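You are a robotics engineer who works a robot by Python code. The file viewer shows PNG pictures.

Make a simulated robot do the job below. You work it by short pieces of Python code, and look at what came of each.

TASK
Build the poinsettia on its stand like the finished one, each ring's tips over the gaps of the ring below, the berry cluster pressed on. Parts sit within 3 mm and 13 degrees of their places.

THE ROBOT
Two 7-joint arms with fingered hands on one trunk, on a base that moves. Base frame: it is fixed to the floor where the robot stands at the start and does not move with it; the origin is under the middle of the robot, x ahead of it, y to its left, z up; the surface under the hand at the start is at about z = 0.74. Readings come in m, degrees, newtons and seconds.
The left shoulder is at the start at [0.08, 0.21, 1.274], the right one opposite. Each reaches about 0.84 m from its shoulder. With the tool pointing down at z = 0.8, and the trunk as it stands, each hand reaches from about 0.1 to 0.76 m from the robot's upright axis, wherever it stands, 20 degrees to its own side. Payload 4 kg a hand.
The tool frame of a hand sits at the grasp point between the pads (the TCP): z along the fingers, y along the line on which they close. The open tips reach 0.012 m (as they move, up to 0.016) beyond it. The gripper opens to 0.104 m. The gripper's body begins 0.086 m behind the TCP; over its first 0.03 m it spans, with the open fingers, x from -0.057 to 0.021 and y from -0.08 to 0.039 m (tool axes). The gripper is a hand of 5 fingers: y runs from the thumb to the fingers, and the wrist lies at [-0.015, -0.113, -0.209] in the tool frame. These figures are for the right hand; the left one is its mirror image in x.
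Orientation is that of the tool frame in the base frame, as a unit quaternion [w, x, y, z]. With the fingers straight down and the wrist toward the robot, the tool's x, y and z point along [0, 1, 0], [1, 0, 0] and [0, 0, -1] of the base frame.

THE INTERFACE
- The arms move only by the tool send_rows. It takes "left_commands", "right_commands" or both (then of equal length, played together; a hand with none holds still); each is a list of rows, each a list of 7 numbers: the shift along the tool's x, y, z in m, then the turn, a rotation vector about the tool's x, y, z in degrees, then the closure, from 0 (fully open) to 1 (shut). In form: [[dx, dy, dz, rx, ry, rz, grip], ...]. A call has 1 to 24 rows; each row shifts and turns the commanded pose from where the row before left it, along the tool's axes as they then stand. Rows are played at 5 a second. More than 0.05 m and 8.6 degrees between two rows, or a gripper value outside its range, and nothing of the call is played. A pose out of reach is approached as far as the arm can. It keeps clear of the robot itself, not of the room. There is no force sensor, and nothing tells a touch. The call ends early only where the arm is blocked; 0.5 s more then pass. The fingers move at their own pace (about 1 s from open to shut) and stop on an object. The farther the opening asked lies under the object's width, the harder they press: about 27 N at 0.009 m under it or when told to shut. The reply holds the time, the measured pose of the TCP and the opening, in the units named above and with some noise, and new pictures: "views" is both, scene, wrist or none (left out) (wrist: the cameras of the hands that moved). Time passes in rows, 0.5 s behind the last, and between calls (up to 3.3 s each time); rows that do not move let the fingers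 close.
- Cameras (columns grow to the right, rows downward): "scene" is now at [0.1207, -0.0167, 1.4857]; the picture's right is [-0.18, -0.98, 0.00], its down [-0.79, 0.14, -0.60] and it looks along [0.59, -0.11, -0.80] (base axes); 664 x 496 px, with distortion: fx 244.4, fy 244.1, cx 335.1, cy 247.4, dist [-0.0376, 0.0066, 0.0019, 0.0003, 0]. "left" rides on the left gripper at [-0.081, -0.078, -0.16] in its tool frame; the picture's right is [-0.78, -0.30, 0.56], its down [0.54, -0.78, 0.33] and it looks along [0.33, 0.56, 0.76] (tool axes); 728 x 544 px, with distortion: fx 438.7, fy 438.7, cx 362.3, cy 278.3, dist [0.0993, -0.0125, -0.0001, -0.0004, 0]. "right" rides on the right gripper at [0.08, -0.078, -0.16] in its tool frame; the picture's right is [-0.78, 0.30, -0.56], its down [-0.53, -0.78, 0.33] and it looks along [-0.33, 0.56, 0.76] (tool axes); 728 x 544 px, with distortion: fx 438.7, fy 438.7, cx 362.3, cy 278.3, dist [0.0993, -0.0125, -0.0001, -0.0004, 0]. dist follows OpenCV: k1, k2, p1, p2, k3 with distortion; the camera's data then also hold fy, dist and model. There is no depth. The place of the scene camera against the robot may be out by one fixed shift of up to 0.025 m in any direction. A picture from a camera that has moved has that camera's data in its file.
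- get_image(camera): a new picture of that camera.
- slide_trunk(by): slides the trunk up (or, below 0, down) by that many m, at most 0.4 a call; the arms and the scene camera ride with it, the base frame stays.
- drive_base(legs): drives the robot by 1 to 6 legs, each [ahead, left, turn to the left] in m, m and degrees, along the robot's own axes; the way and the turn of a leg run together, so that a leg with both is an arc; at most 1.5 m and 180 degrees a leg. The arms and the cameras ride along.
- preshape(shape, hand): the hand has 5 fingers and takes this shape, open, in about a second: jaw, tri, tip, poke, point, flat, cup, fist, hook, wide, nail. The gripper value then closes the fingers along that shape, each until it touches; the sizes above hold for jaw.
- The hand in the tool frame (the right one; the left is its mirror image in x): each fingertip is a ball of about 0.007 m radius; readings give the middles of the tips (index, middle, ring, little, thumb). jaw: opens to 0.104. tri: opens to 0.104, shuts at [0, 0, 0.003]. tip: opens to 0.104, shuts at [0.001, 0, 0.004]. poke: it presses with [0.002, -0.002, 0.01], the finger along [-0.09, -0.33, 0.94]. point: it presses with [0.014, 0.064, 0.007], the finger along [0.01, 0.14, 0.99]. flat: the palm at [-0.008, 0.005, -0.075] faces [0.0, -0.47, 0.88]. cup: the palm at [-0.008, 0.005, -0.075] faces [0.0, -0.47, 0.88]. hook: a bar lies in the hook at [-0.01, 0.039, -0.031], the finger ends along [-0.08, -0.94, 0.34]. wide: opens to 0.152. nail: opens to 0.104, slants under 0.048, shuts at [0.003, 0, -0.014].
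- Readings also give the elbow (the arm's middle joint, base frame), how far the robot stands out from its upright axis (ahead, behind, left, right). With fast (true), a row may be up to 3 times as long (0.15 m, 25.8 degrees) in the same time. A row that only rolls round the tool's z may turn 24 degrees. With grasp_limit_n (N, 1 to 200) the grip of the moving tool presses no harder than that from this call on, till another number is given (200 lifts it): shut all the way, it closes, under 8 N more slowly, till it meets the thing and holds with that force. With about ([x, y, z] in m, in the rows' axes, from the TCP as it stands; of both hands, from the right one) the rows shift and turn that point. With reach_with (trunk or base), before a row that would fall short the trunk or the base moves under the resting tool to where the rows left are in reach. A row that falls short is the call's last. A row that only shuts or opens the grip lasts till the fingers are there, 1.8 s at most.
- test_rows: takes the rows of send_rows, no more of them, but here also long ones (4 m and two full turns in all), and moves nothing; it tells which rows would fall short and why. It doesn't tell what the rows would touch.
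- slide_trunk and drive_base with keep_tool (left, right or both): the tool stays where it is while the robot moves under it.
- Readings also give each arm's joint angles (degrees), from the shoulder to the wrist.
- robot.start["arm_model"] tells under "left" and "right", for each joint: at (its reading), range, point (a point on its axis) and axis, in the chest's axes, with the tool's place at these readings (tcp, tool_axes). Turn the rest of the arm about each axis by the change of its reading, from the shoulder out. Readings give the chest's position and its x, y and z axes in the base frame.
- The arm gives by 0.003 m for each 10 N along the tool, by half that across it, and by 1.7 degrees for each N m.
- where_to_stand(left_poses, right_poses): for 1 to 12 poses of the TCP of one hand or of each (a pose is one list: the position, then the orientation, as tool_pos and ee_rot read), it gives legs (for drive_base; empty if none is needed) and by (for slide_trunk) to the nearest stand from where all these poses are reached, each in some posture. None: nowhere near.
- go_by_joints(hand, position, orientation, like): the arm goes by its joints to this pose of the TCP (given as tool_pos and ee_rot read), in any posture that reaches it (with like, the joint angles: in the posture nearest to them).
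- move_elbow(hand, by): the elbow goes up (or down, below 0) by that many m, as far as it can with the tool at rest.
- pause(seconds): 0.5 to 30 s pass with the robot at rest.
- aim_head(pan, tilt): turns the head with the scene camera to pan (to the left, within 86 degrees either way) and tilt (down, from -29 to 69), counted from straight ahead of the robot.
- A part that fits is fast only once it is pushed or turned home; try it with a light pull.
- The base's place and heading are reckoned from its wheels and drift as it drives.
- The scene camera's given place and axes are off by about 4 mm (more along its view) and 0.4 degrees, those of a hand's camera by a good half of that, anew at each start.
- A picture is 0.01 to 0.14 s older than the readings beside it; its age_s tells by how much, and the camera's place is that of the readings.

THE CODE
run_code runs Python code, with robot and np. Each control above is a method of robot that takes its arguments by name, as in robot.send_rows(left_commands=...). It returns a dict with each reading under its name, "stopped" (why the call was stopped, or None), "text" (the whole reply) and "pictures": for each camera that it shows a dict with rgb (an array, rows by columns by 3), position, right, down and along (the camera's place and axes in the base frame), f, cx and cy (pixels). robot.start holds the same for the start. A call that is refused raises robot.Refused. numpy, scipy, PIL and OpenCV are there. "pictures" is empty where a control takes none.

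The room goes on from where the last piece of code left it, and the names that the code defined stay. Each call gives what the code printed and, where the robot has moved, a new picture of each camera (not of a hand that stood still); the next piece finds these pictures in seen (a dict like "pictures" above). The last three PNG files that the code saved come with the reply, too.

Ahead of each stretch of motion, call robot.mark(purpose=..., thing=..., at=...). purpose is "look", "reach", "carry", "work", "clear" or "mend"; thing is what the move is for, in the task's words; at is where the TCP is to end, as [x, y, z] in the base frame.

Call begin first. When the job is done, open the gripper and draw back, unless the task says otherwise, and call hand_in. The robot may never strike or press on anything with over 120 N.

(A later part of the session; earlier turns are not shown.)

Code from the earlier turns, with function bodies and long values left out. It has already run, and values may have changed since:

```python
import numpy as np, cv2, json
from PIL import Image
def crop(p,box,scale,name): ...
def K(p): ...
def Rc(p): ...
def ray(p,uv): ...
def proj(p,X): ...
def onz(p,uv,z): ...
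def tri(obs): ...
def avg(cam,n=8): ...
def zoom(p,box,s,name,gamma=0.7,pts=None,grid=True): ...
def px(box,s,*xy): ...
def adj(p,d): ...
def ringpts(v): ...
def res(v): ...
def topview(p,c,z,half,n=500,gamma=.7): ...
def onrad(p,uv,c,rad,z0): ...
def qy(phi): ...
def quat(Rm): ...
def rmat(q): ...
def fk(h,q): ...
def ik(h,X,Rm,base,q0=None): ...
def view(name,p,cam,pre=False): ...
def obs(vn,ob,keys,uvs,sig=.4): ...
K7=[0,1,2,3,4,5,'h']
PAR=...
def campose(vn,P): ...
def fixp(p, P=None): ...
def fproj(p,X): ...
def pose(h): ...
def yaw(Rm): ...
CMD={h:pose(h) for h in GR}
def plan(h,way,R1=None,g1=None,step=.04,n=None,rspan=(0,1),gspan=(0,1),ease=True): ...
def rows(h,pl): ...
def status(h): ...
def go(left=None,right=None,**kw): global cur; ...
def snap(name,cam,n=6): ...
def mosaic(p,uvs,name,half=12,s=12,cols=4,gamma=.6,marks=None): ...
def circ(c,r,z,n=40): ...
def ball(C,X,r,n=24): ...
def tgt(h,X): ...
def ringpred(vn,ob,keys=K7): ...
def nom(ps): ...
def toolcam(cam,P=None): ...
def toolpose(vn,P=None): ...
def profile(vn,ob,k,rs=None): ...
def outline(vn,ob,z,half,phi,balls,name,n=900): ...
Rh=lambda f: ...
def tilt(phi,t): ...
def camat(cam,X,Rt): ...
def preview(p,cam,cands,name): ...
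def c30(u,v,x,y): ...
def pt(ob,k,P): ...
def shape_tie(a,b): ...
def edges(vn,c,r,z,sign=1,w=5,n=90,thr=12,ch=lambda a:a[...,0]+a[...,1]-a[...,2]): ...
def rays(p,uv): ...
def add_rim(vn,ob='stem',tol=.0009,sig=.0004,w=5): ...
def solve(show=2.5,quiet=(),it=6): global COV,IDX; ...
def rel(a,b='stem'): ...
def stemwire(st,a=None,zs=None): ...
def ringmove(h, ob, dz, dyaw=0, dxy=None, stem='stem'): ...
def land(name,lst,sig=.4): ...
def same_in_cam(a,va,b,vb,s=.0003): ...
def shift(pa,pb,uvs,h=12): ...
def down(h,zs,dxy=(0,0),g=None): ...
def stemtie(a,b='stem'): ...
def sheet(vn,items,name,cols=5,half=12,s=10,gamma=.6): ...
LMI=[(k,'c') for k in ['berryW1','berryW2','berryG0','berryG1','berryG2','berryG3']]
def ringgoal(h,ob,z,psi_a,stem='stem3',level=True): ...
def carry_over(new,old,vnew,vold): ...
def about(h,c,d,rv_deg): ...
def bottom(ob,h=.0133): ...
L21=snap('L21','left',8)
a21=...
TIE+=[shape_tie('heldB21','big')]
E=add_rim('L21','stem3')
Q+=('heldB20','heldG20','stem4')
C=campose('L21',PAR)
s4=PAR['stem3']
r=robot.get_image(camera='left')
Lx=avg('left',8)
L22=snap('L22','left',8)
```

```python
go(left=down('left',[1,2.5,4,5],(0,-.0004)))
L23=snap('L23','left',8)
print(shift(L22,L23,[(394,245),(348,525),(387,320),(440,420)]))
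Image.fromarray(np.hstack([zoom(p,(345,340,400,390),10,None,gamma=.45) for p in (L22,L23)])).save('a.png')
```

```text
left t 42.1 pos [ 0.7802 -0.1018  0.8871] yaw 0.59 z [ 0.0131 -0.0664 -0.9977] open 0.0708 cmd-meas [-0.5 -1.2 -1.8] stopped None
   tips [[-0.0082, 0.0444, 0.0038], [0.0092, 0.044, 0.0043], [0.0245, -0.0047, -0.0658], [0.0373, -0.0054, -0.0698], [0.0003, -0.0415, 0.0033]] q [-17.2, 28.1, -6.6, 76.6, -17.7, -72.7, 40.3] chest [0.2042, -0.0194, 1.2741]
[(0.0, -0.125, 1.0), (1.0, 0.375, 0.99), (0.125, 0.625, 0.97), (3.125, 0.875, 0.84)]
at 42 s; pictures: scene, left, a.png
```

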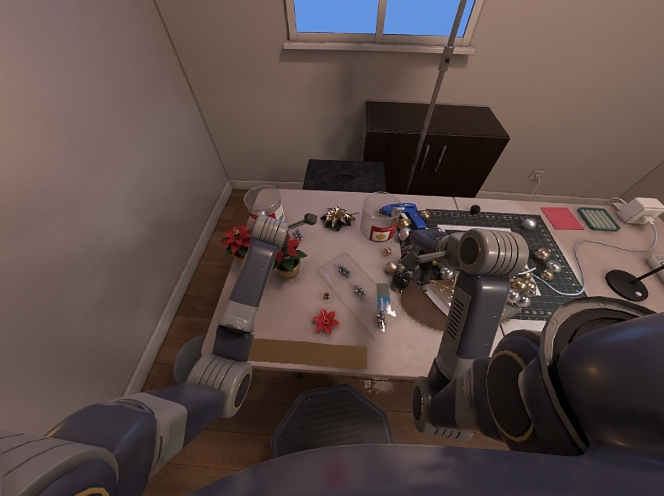

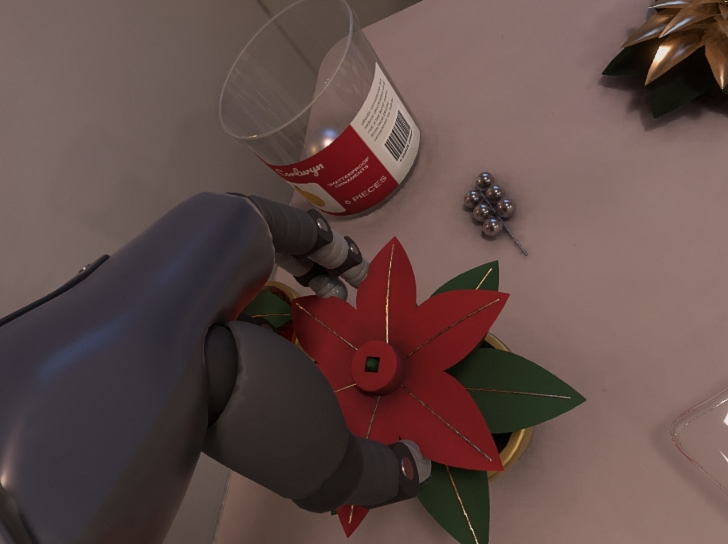

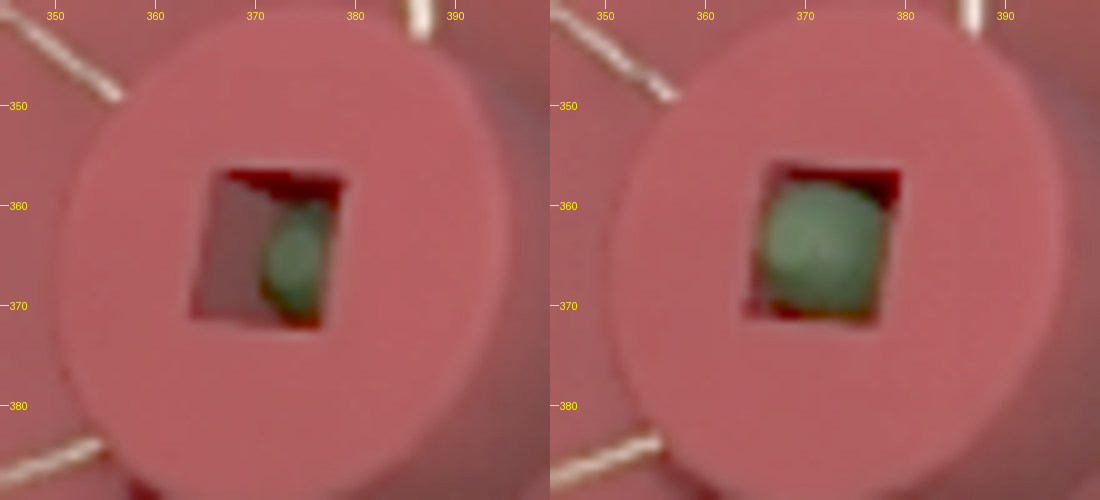

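```python
go(left=down('left',[1.5,4,7,9]))
L24=snap('L24','left',6)
print(shift(L23,L24,[(394,245),(348,525),(387,320),(300,305)]))
Image.fromarray(np.hstack([zoom(p,(345,340,400,390),10,None,gamma=.45) for p in (L23,L24)])).save('a.png')
```

```text
left t 43.3 pos [ 0.7813 -0.1025  0.8792] yaw 0.59 z [ 0.0131 -0.0664 -0.9977] open 0.0708 cmd-meas [-1.6 -0.5 -2.9] stopped None
   tips [[-0.0082, 0.0444, 0.0038], [0.0092, 0.044, 0.0043], [0.0245, -0.0047, -0.0658], [0.0373, -0.0054, -0.0698], [0.0003, -0.0415, 0.0033]] q [-17.2, 27.5, -6.6, 75.5, -17.9, -71.2, 40.8] chest [0.2042, -0.0194, 1.2741]
[(-0.25, -0.125, 0.99), (0.375, 0.0, 0.98), (0.0, -0.25, 0.99), (-0.125, 0.0, 0.79)]
at 43 s; pictures: scene, left, a.png
```

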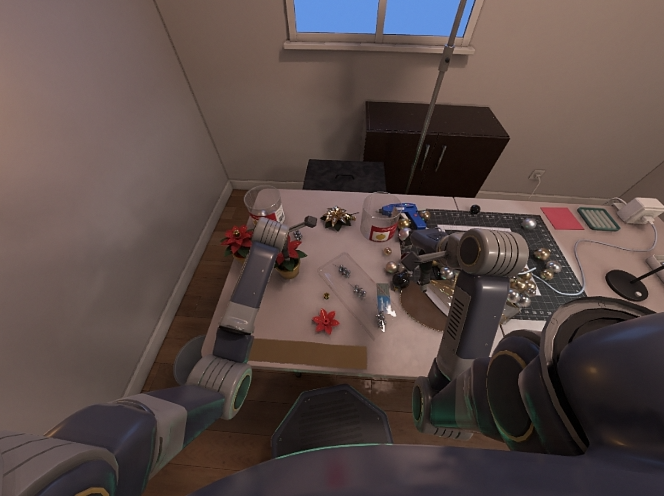

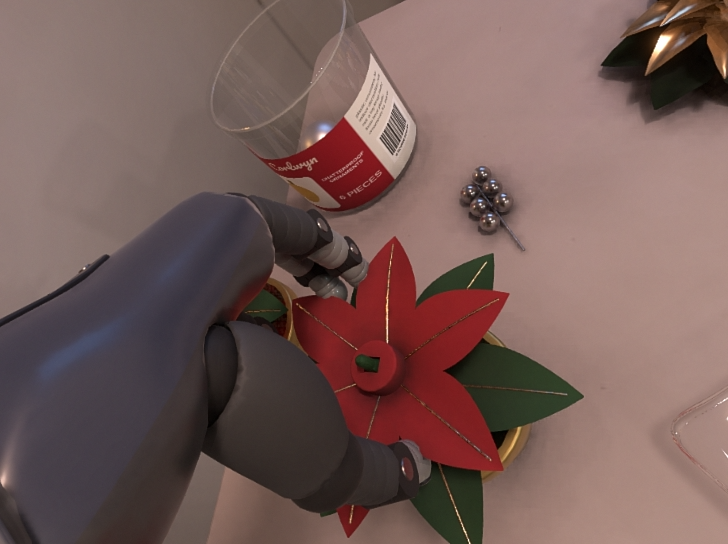

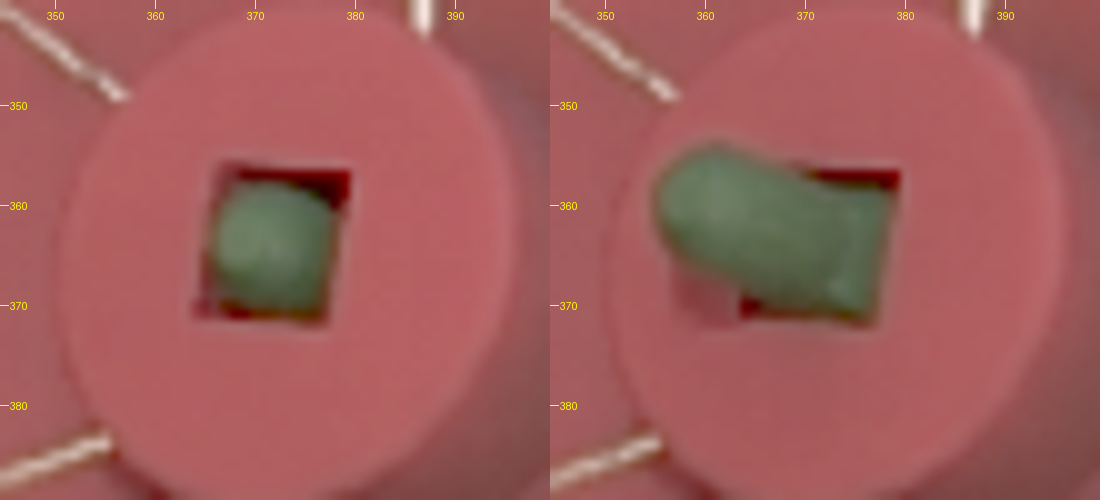

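```python
go(left=down('left',[2.5,6.5,10.5,13,14.5],(-.0004,0)))
L25=snap('L25','left',8); PAR['vL25']=np.zeros(6); carry_over('heldB25','heldB21','L25','L21')
print(shift(L24,L25,[(394,245),(348,525),(387,320),(300,305)]))
a25=sheet('L25',[('heldB25',k) for k in (0,1,2,3,4,'h')]+[('heldG',k) for k in range(3)]+[('stem3','top'),('berryW1','c'),('berryG0','c'),('berryG2','c')],'a.png',cols=4,half=14)
```

```text
left t 44.7 pos [ 0.7812 -0.1019  0.8643] yaw 0.59 z [ 0.0145 -0.0678 -0.9976] open 0.0702 cmd-meas [-1.9 -1.1 -2.5] stopped None
   tips [[-0.0082, 0.0444, 0.0038], [0.0092, 0.044, 0.0043], [0.0245, -0.0047, -0.0658], [0.0373, -0.0054, -0.0698], [0.0003, -0.0415, 0.0033]] q [-17.2, 26.9, -6.6, 73.7, -18.2, -68.8, 41.7] chest [0.2038, -0.0193, 1.2741]
[(-1.0, -0.75, 0.99), (0.0, 0.375, 1.0), (-0.75, -2.75, 0.95), (-0.25, 0.125, 0.93)]
L25 [(0, ('heldB25', 0)), (1, ('heldB25', 1)), (2, ('heldB25', 2)), (3, ('heldB25', 3)), (4, ('heldB25', 4)), (5, ('heldB25', 'h')), (6, ('heldG', 0)), (7, ('heldG', 1)), (8, ('stem3', 'top')), (9, ('berryW1', 'c')), (10, ('berryG0', 'c')), (11, ('berryG2', 'c'))]
at 45 s; pictures: scene, left, a.png
```

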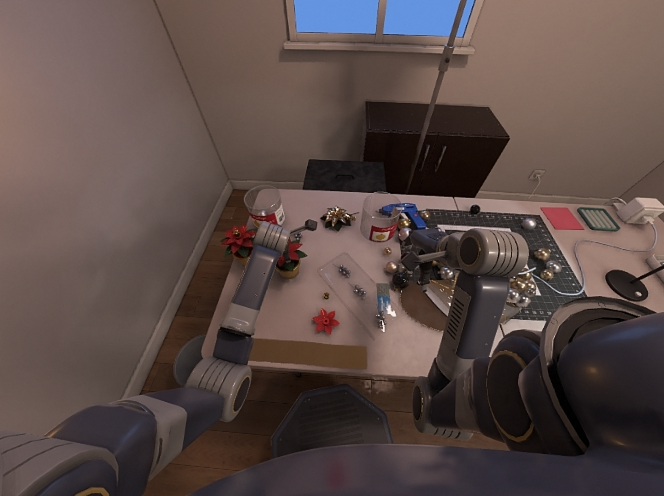

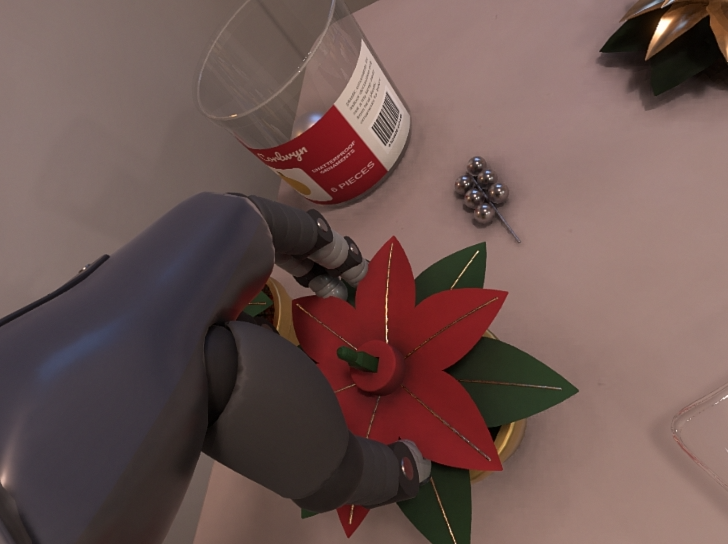

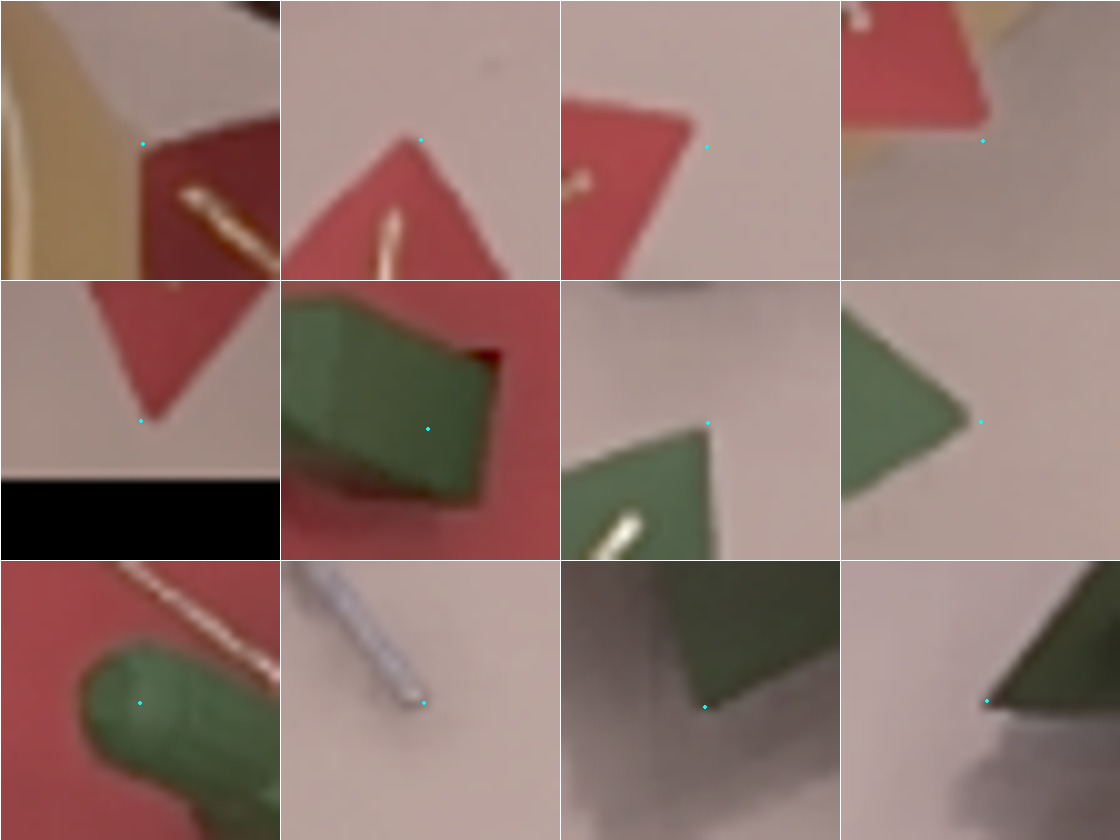

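```python
a25((141,151),(407,132),(697,120),(992,129),(156,427),(423,424),(709,425),(975,421),(143,708),(418,705),(706,713),(982,711))
TIE+=[shape_tie('heldB25','big')]
Q+=('heldB21',)
solve(quiet=Q); rel('heldB25','stem3'); print('hub over green hub',PAR['heldB25'][3]-PAR['heldG'][3],'green over collar',PAR['heldG'][3]-PAR['stem3'][3])
```

```text
chi2 608.8 881
mleft [-0.0002 -0.0001  0.0037 -0.0024 -0.001   0.0034] sd [0.3 0.3 0.7 0.9 0.9 1.1] 
heldG [ 0.7773 -0.1032  0.846   0.8541  0.0742 -1.0436  0.001   0.0015] sd [0.5 0.3 0.7 0.7 0.1 1.6 1.6 1.9] -59.8
stem3 [ 0.7772 -0.1032  0.8087  0.8407  0.8902 -0.5287  0.0029] sd [ 0.5  0.3  0.8  0.7  0.7 35.6  0.1] -30.3
heldB25 [ 0.7774 -0.1033  0.8665  0.8686  0.0621  0.5315  0.0119  0.0066] sd [0.5 0.3 0.8 0.8 0.1 2.  4.1 3.3] 30.5
  res ('L16', 'heldG', 0) [-0.9057  1.1216]
  res ('L3', 'green', 1) [-0.5471 -1.0194]
heldB25 - stem mm [ 0.24 -0.11] sd [0.2  0.17] hub top over pin ball -21.6 tilt [0.68 0.38]
hub over green hub 0.014546251970491086 green over collar 0.013357304394024161
at 45 s; pictures: none, as the robot has not moved
```

```python
go(left=down('left',[.8]))
robot.mark(purpose="clear",thing="large red petal ring",at=[0.78,-0.102,0.925])
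p0,R0=CMD['left']
go(left=[(p0,R0,0.15)]+[(p0+[0,0,z],R0,.15) for z in (.004,.016,.036,.054,.062)])
L26=snap('L26','left',8)
sm=PAR['small']; ph=np.degrees(sm[5])-30; yv=np.array([np.cos(np.radians(ph)),np.sin(np.radians(ph))]); Xs=np.r_[sm[:2]+.0035*yv,sm[3]+.0022]; print(ph,Xs)
robot.mark(purpose="reach",thing="small red petal ring",at=[float(x) for x in Xs])
cur=robot.preshape(shape='tri',hand='right'); CMD['right']=pose('right'); status('right')
zoom(L26,(300,220,640,544),3,'a.png',gamma=.6)
XL=np.array([.665,.105,.84]); RL=qy(-57)
preview(L26,'left',[(XL,RL),(XL,qy(-50)),(XL+[0,0,.02],qy(-50)),(XL+[0,0,-.02],qy(-57))],'b.png')
```

```text
left t 45.0 pos [ 0.7813 -0.1019  0.8641] yaw 0.59 z [ 0.0145 -0.0678 -0.9976] open 0.0702 cmd-meas [-2.  -1.1 -3.1] stopped None
   tips [[-0.0081, 0.043, 0.0043], [0.0092, 0.044, 0.0043], [0.0245, -0.0047, -0.0658], [0.0373, -0.0054, -0.0698], [0.0003, -0.0415, 0.0033]] q [-17.2, 26.8, -6.6, 73.7, -18.2, -68.7, 41.7] chest [0.2038, -0.0193, 1.2741]
left t 47.8 pos [ 0.7804 -0.1024  0.924 ] yaw 0.59 z [ 0.0131 -0.0664 -0.9977] open 0.0897 cmd-meas [-1.1 -0.6 -1. ] stopped None
   tips [[-0.009, 0.051, 0.0051], [0.0088, 0.0512, 0.0042], [0.0251, -0.0065, -0.0545], [0.0371, -0.0079, -0.0624], [-0.0003, -0.0523, 0.0026]] q [-17.4, 30.7, -6.2, 80.3, -16.9, -78.7, 38.2] chest [0.2042, -0.0196, 1.2741]
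24.11690116054396 [ 0.553  -0.1461  0.7567]
right t 48.7 pos [ 0.5023 -0.3606  1.0077] yaw -14.13 z [-0.0012  0.0016 -1.    ] open 0.102 cmd-meas [0. 0. 0.] stopped None
   tips [[0.008, 0.0587, 0.003], [-0.0098, 0.059, 0.0047], [-0.0239, -0.0071, -0.0527], [-0.0358, -0.0091, -0.0567], [0.0002, -0.0586, 0.0023]] q [19.8, 6.6, -0.5, 133.9, 11.9, -104.8, -12.5] chest [0.2042, -0.0196, 1.2741]
at 49 s; pictures: scene, left, a.png, b.png
```

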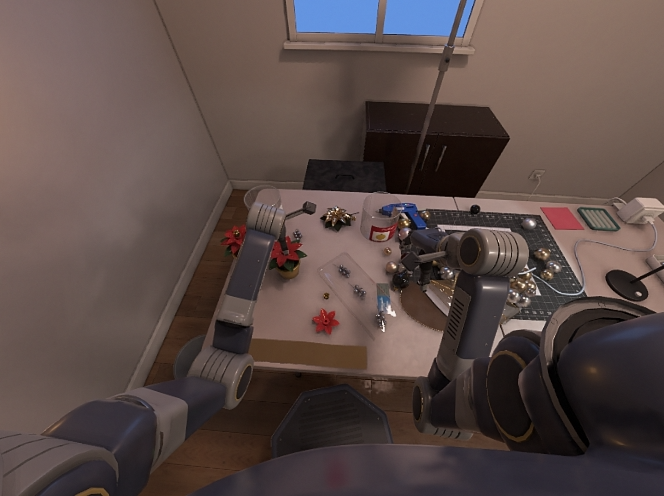

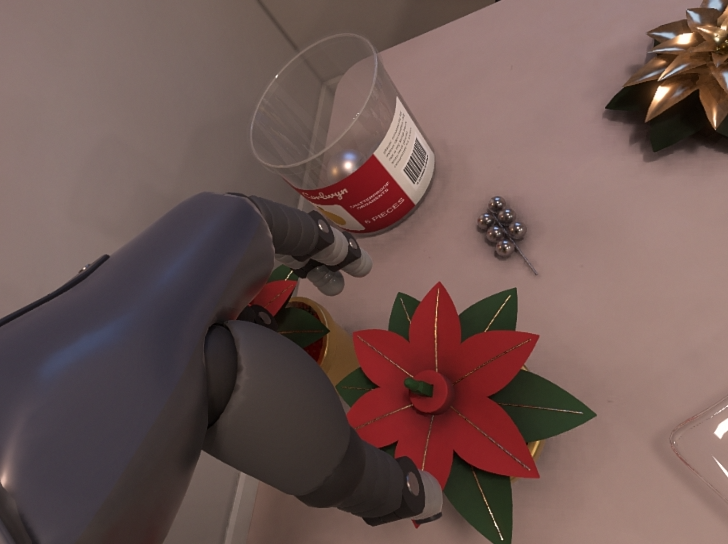

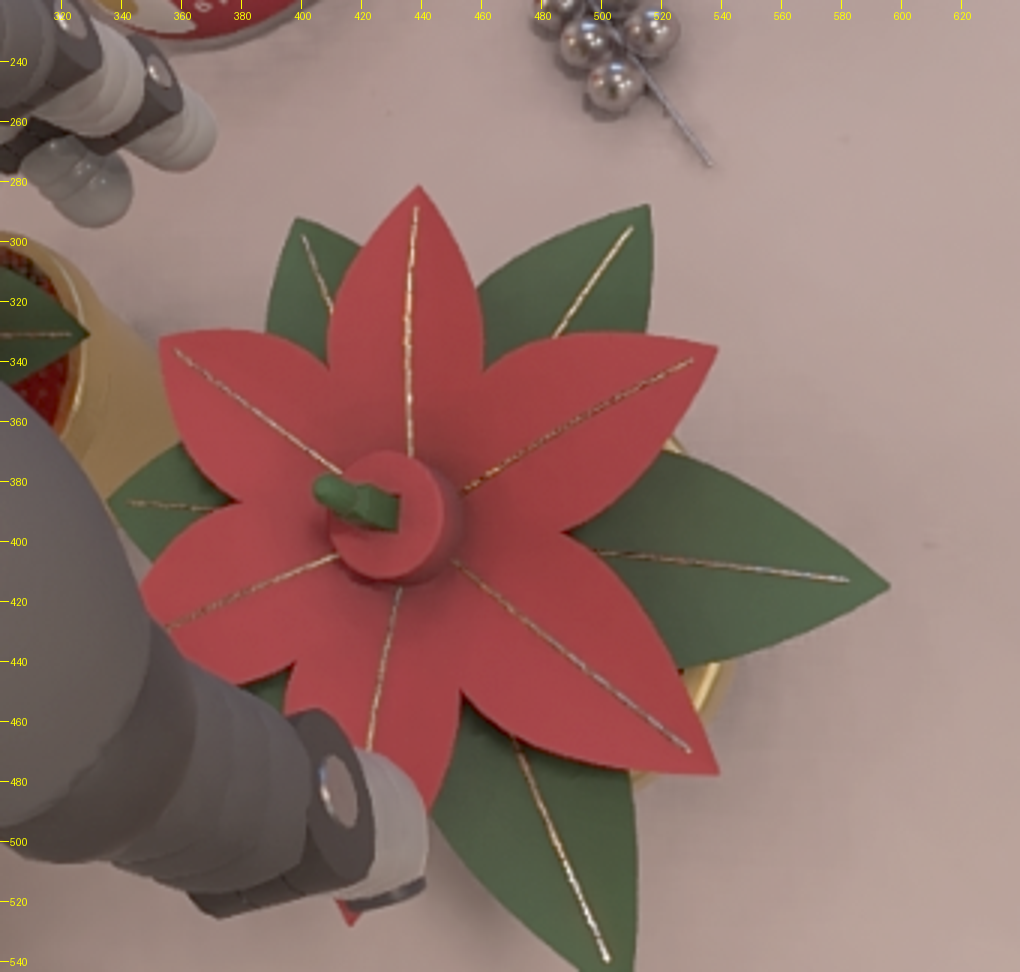

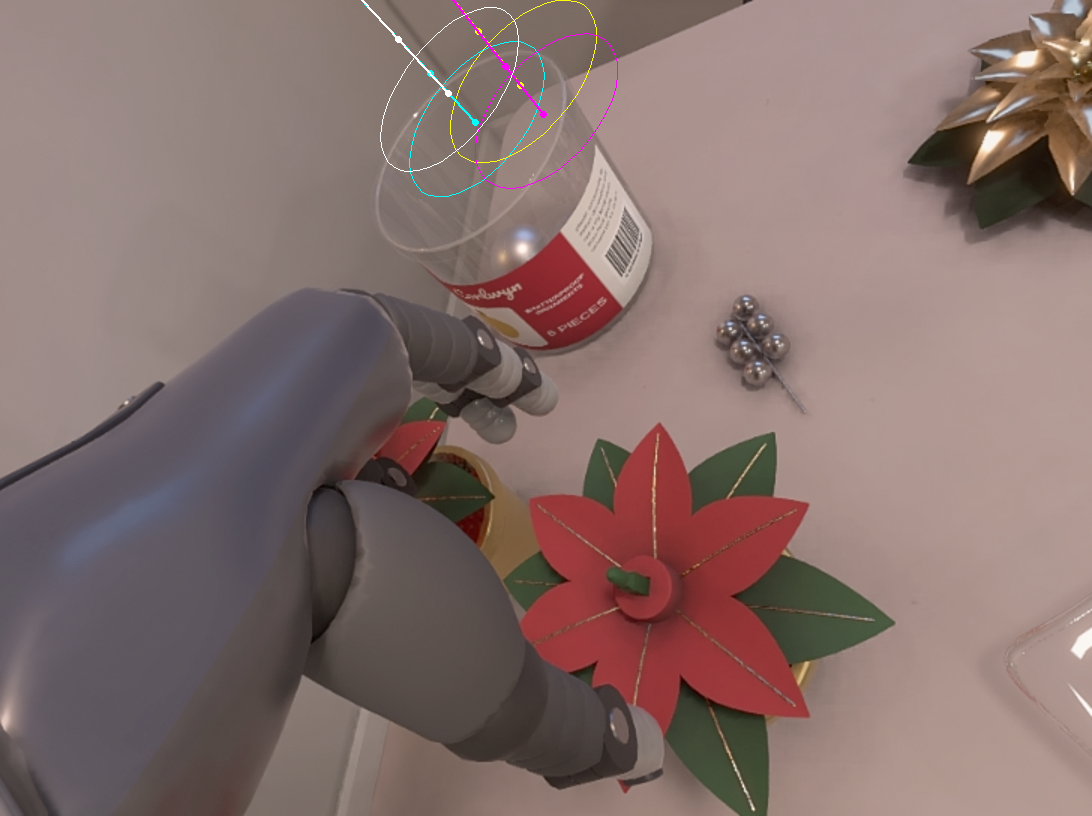

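```python
c=[([.685,.08,.865],tilt(-64,-22)),([.69,.07,.86],tilt(-66,-28)),([.67,.06,.86],tilt(-60,-25))]
preview(L26,'left',c,'b.png')
for X,Rt in c:
    C=camat('left',X,Rt); d=pt('stem3','top',PAR)-C['position']; print(C['position'],np.linalg.norm(d),np.degrees(np.arctan2(d[1],d[0])),np.degrees(np.arcsin(d[2]/np.linalg.norm(d))),ik('left',X,Rt,(.204,-.02,-14.1,1.274)))
```

```text
[0.5567 0.1612 0.9825] 0.3563996120319081 -50.17688795273209 -15.004827855280475 (array([ 10.,   5.,  22.,  90.,  57., -86., -82.]), np.float64(0.0), array([0.34, 0.16, 0.97]))
[0.5599 0.1662 0.9634] 0.35372340280505526 -51.11479420870445 -11.929680426456617 (array([ 10.,   5.,  24.,  85.,  63., -86., -88.]), np.float64(0.0), array([0.34, 0.16, 0.97]))
[0.5334 0.1373 0.9706] 0.35170607658418845 -44.59943075244433 -13.205764896491187 (array([ 10.,  -3.,  18.,  94.,  62., -76., -81.]), np.float64(0.0), array([0.3 , 0.16, 0.98]))
at 49 s; pictures: b.png
```

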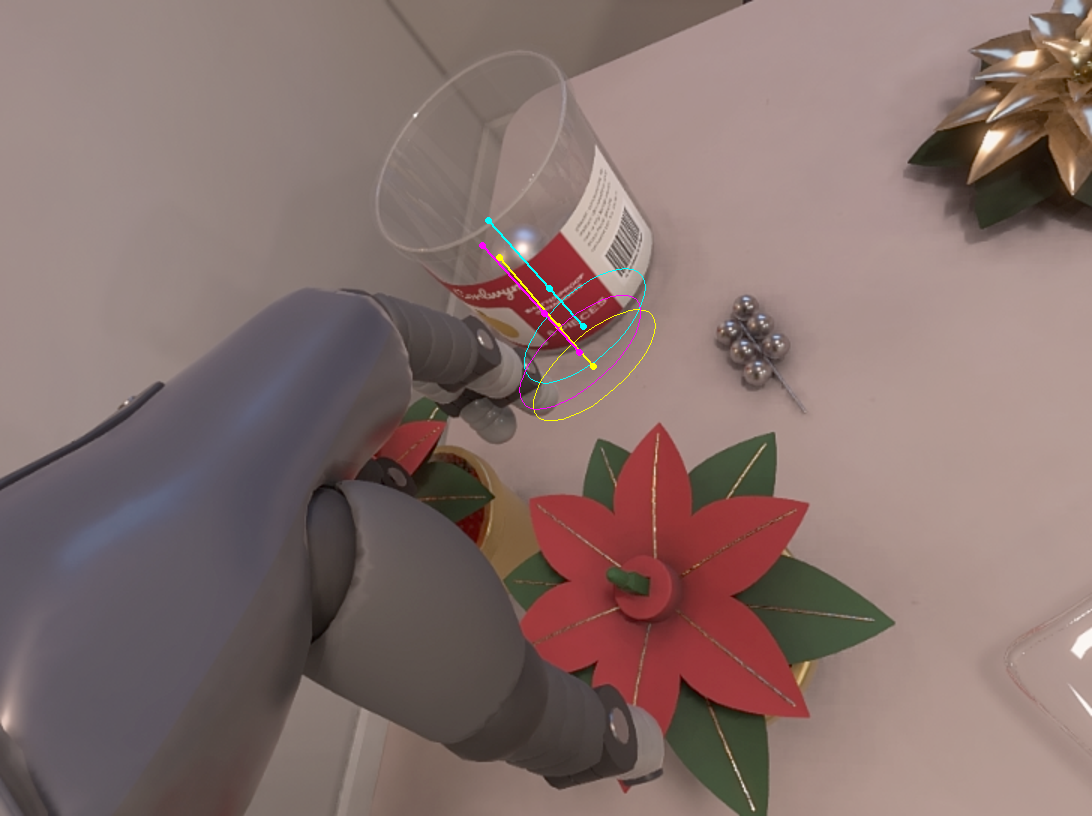

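```python
XL=np.array([.675,.07,.86]); RL=tilt(-56,-22)
print(fproj(camat('left',XL,RL),pt('stem3','top',PAR)))
plL=plan('left',[[.735,-.045,.93],[.69,.04,.895],XL],RL,n=16,rspan=(.1,1))
plR=plan('right',[[.535,-.21,.88],Xs+[0,0,.045]],tilt(ph,-.7),.24,n=16,rspan=(0,.9))
print(robot.test_rows(left_commands=rows('left',plL),right_commands=rows('right',plR))['text'])
go(left=plL,right=plR)
L27=snap('L27','left',10); R2=snap('R2','right',8)
for vn in ('L26','L27','R2'): PAR['v'+vn]=np.zeros(6)
PAR['heldBB']=PAR['heldB25'].copy(); PAR['heldGG']=PAR['heldG'].copy(); PAR['stem5']=PAR['stem3'].copy()
a26=sheet('L26',[('heldBB',k) for k in (0,1,2,3,4,'h')]+[('heldGG',k) for k in (0,1,4,5)]+[('stem5','top'),('fin',2),('berryW1','c'),('berryG0','c'),('berryG2','c')],'a.png')
a27=sheet('L27',[('heldBB',k) for k in range(6)]+[('heldGG',k) for k in range(6)]+[('stem5','top'),('berry','c')]+[('small',k) for k in range(6)]+LMI,'b.png')
aR2=sheet('R2',[('small',k) for k in K7]+[('berry','c')]+[('heldGG',k) for k in range(6)]+LMI,'c.png')
```

```text
[[335.8048 131.13  ]]
every row is in reach
left fingertips at the last pose, as now bent (base frame): [[0.695, 0.025, 0.876], [0.71, 0.035, 0.876], [0.68, 0.108, 0.91], [0.689, 0.117, 0.915], [0.648, 0.11, 0.838]]
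right fingertips at the last pose, as now bent (base frame): [[0.602, -0.114, 0.8], [0.61, -0.13, 0.799], [0.556, -0.172, 0.855], [0.558, -0.183, 0.859], [0.499, -0.17, 0.8]]
left t 53.0 pos [0.6754 0.0715 0.8612] yaw -55.63 z [ 0.2111 -0.3107 -0.9268] open 0.0897 cmd-meas [-0.4 -1.5 -1.2] stopped None
   tips [[-0.009, 0.051, 0.0051], [0.0088, 0.0512, 0.0042], [0.0251, -0.0065, -0.0545], [0.0371, -0.0079, -0.0624], [-0.0003, -0.0523, 0.0026]] q [12.7, -3.5, 15.4, 96.6, 57.6, -74.4, -76.4] chest [0.2042, -0.0191, 1.274]
right t 53.0 pos [ 0.552  -0.1454  0.8039] yaw 24.08 z [ 0.0105  0.0051 -0.9999] open 0.0781 cmd-meas [ 1.  -0.7 -2.2] stopped None
   tips [[0.0079, 0.0473, 0.0038], [-0.0088, 0.0465, 0.0039], [-0.025, -0.007, -0.0542], [-0.0367, -0.0084, -0.0617], [-0.0002, -0.0469, 0.0035]] q [0.2, -11.0, -19.4, 101.9, 10.7, -56.2, -23.8] chest [0.2042, -0.0191, 1.274]
L26 [(0, ('heldBB', 0)), (1, ('heldBB', 1)), (2, ('heldBB', 2)), (3, ('heldBB', 3)), (4, ('heldBB', 4)), (5, ('heldBB', 'h')), (6, ('heldGG', 0)), (7, ('heldGG', 1)), (8, ('heldGG', 4)), (9, ('heldGG', 5)), (10, ('stem5', 'top')), (11, ('fin', 2)), (12, ('berryW1', 'c')), (13, ('berryG0', 'c')), (14, ('berryG2', 'c'))]
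L27 [(0, ('heldBB', 0)), (1, ('heldBB', 1)), (2, ('heldBB', 2)), (3, ('heldBB', 3)), (4, ('heldBB', 4)), (5, ('heldBB', 5)), (6, ('heldGG', 0)), (7, ('heldGG', 1)), (8, ('heldGG', 2)), (9, ('heldGG', 3)), (10, ('heldGG', 4)), (11, ('heldGG', 5)), (12, ('stem5', 'top')), (13, ('berry', 'c')), (14, ('small', 1)), (15, ('berryW1', 'c')), (16, ('berryW2', 'c')), (17, ('berryG0', 'c')), (18, ('berryG1', 'c')), (19, ('berryG2', 'c')), (20, ('berryG3', 'c'))]
R2 [(0, ('small', 0)), (1, ('small', 1)), (2, ('small', 2)), (3, ('small', 3)), (4, ('small', 4)), (5, ('small', 5)), (6, ('small', 'h')), (7, ('berry', 'c')), (8, ('heldGG', 0)), (9, ('heldGG', 1)), (10, ('heldGG', 2)), (11, ('heldGG', 3)), (12, ('heldGG', 4)), (13, ('heldGG', 5)), (14, ('berryW1', 'c')), (15, ('berryW2', 'c')), (16, ('berryG0', 'c')), (17, ('berryG1', 'c')), (18, ('berryG2', 'c')), (19, ('berryG3', 'c'))]
at 53 s; pictures: scene, right, left, a.png, b.png, c.png
```

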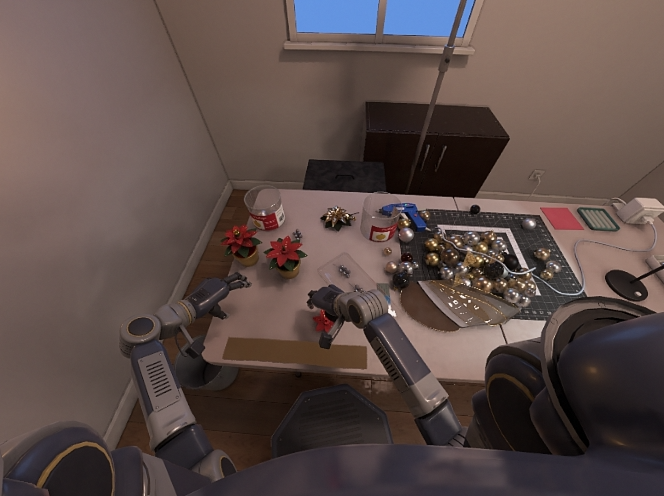

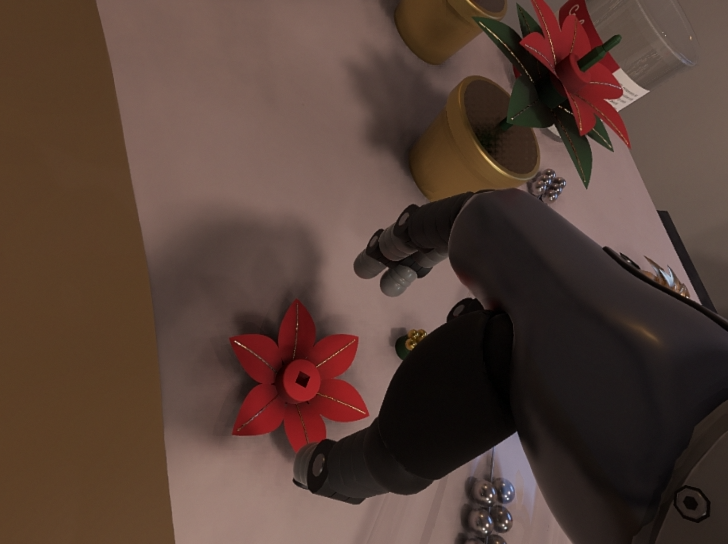

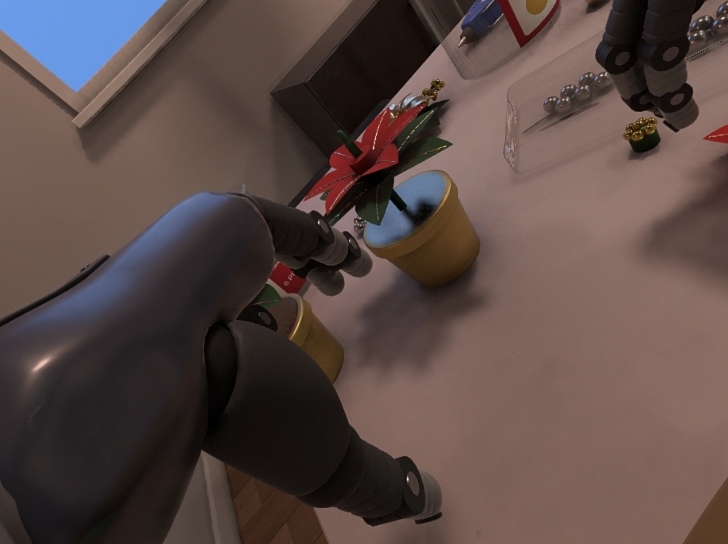

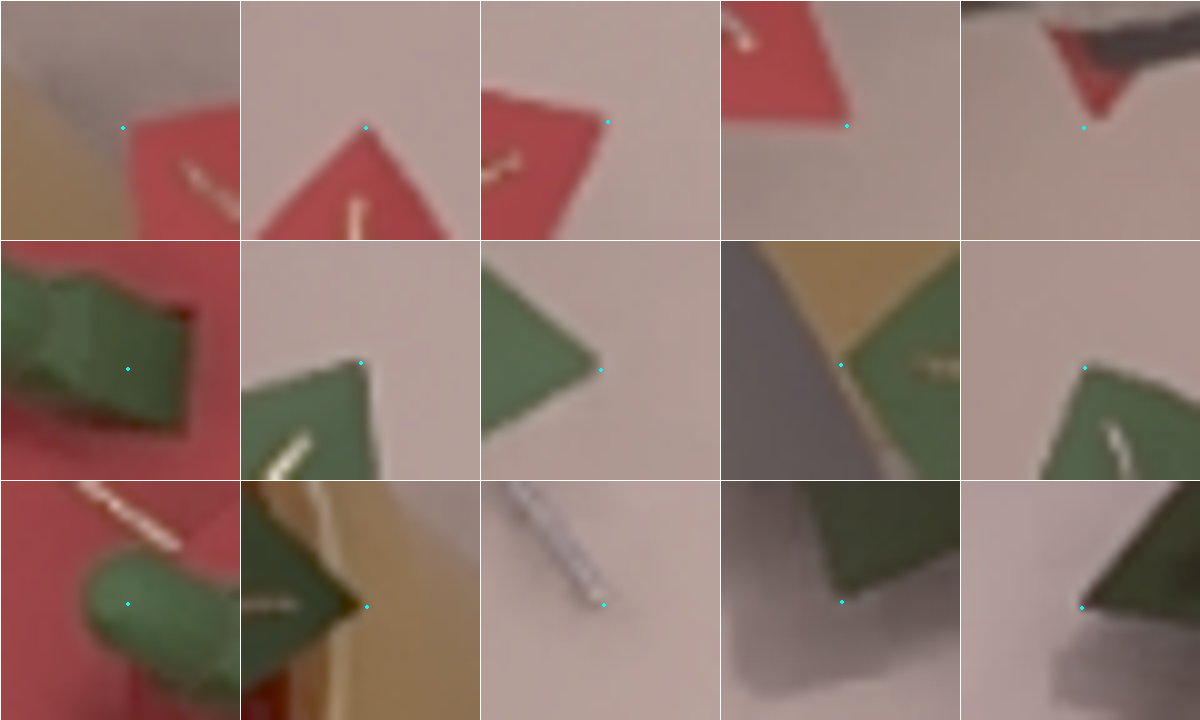

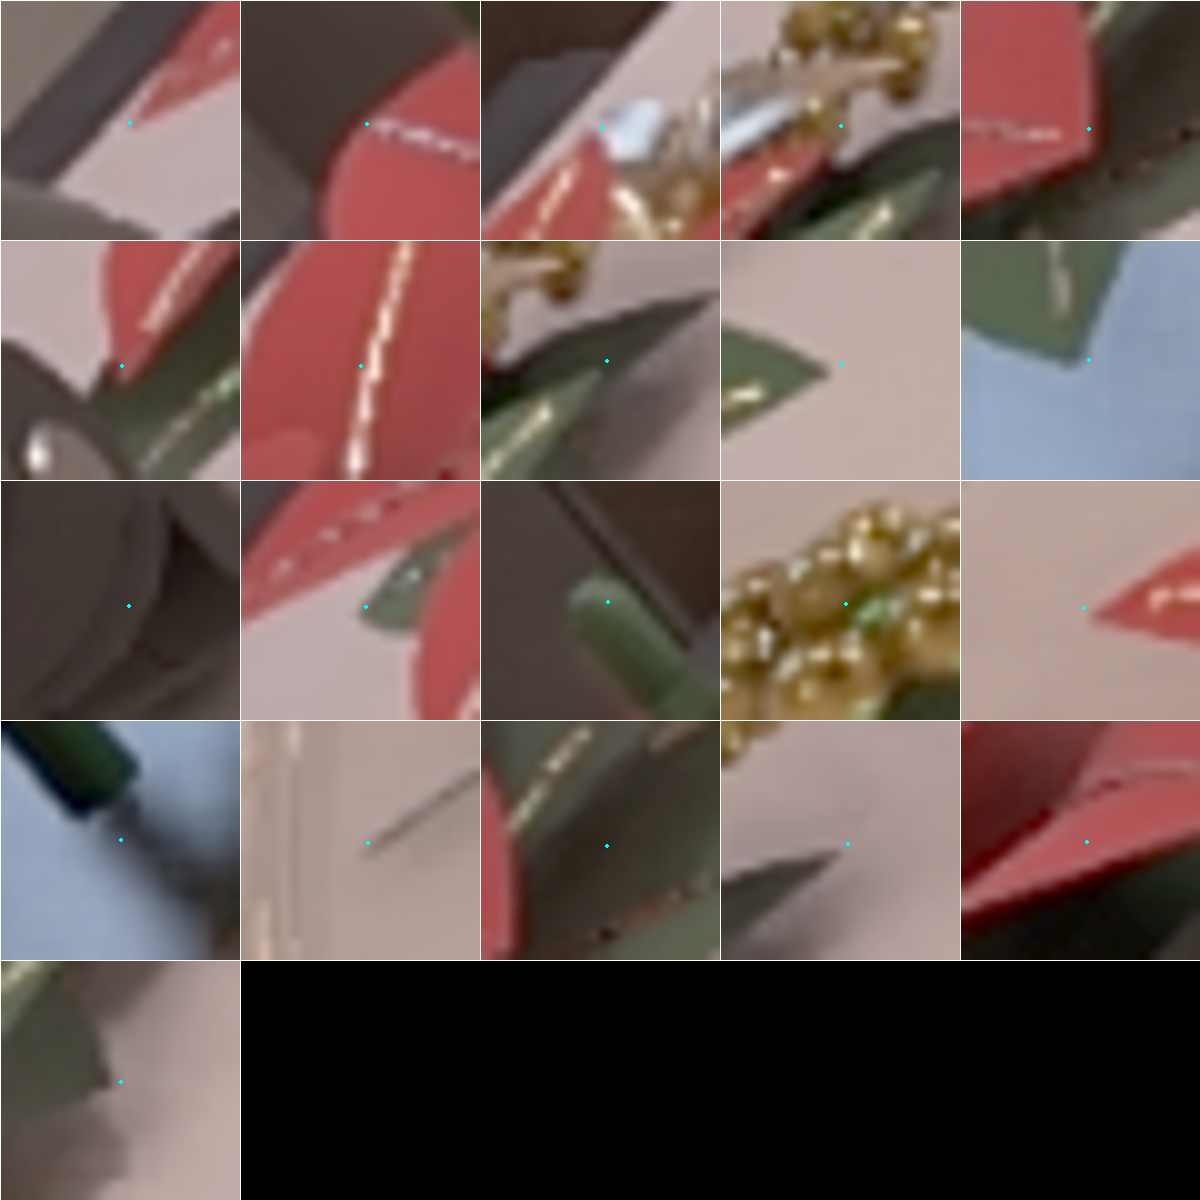

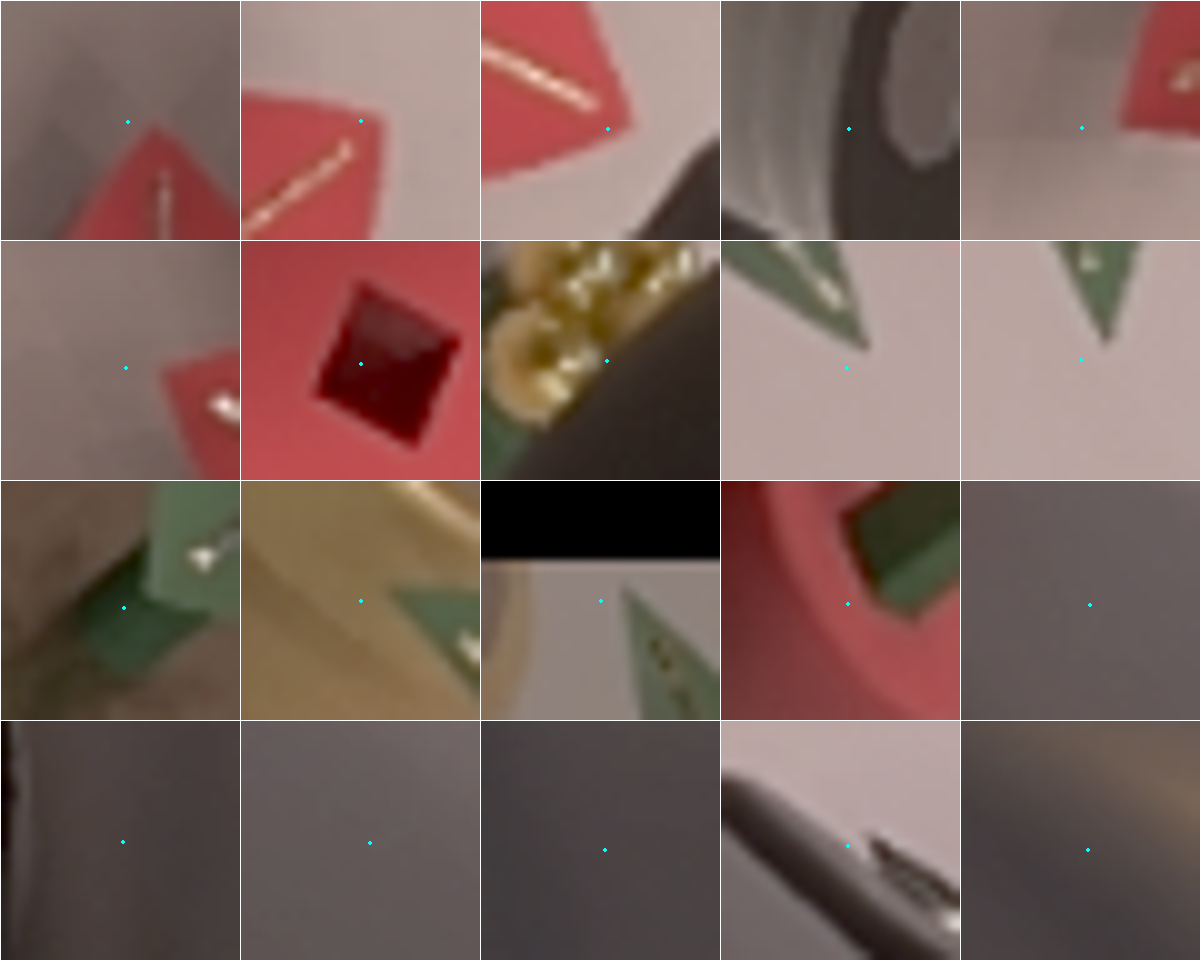

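```python
a26((127,126),(366,122),(609,117),(854,127),(1099,126),(133,370),(366,358),(604,366),(841,363),(1087,363),(131,605),(365,605),(601,604),(843,603),(1079,609))
a27((121,134),(1091,155),(115,392),(607,366),(834,374),(1078,372),(604,609),(1088,617),(364,856),(846,850),(115,1086),sig=.45)
aR2((154,122),(387,117),(637,127),(1117,128),(158,374),(388,366),(873,355),(1107,351),(143,594),(383,589),(620,579))
TIE+=[shape_tie('heldBB','big'),shape_tie('heldGG','green'),stemtie('stem5'),lambda P:(P['heldGG'][:2]-P['stem5'][:2])/.0003,lambda P:(P['heldBB'][:2]-P['stem5'][:2])/.0003]
C=campose('R2',PAR); print(fproj(C,pt('stem5','top',PAR)))
Q+=('heldB25','heldG','stem3'); Q=tuple(q for q in Q if q not in('mright','small'))
solve(quiet=Q); print('big over green',PAR['heldBB'][3]-PAR['heldGG'][3],'green over collar',PAR['heldGG'][3]-PAR['stem5'][3]); print(toolpose('R2')[0],CMD['right'][0])
T=toolcam('right'); tp=np.array(cur['right_fingertips'])
zoom(R2,(340,230,440,310),10,'a.png',pts=np.vstack([ball(T,tp[i],.007) for i in (0,1)]))
C=campose('R2',PAR); zoom(C,(560,10,640,100),10,'b.png',pts=ball(C,pt('stem5','top',PAR),.0021))
zoom(L27,(612,105,672,165),14,'c.png',gamma=.5)
```

```text
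[[614.2803  40.2075]]
chi2 640.6 945
mleft [-0.0002 -0.0001  0.0045 -0.0026 -0.0012  0.0032] sd [0.3 0.3 0.6 0.9 0.8 0.9] 
mright [-0.0014  0.002  -0.003  -0.0017  0.      0.0032] sd [0.7 0.6 0.8 1.4 1.4 1.3] 
small [ 0.5503 -0.1474  0.755   0.7538  0.0441  0.9452] sd [0.4 0.4 0.6 0.6 0.1 1.4] 54.2
heldBB [ 0.7779 -0.103   0.8655  0.8677  0.0622  0.5303  0.0001 -0.0043] sd [0.4 0.3 0.6 0.6 0.1 1.9 5.3 3.3] 30.4
heldGG [ 0.7778 -0.103   0.8456  0.8537  0.0742 -1.0445  0.0017 -0.0011] sd [0.4 0.3 0.6 0.6 0.1 1.6 2.  2.3] -59.8
stem5 [ 0.7777 -0.1029  0.808   0.84    0.8896 -0.5267  0.0029] sd [ 0.4  0.3  0.7  0.6  0.6 35.4  0.1] -30.2
  res ('L16', 'heldG', 0) [-0.8722  1.1175]
  res ('L3', 'green', 1) [-0.5438 -1.0158]
big over green 0.013992525223802454 green over collar 0.013672140845902292
[ 0.5539 -0.1462  0.8032] [ 0.553  -0.1461  0.8017]
at 53 s; pictures: a.png, b.png, c.png
```

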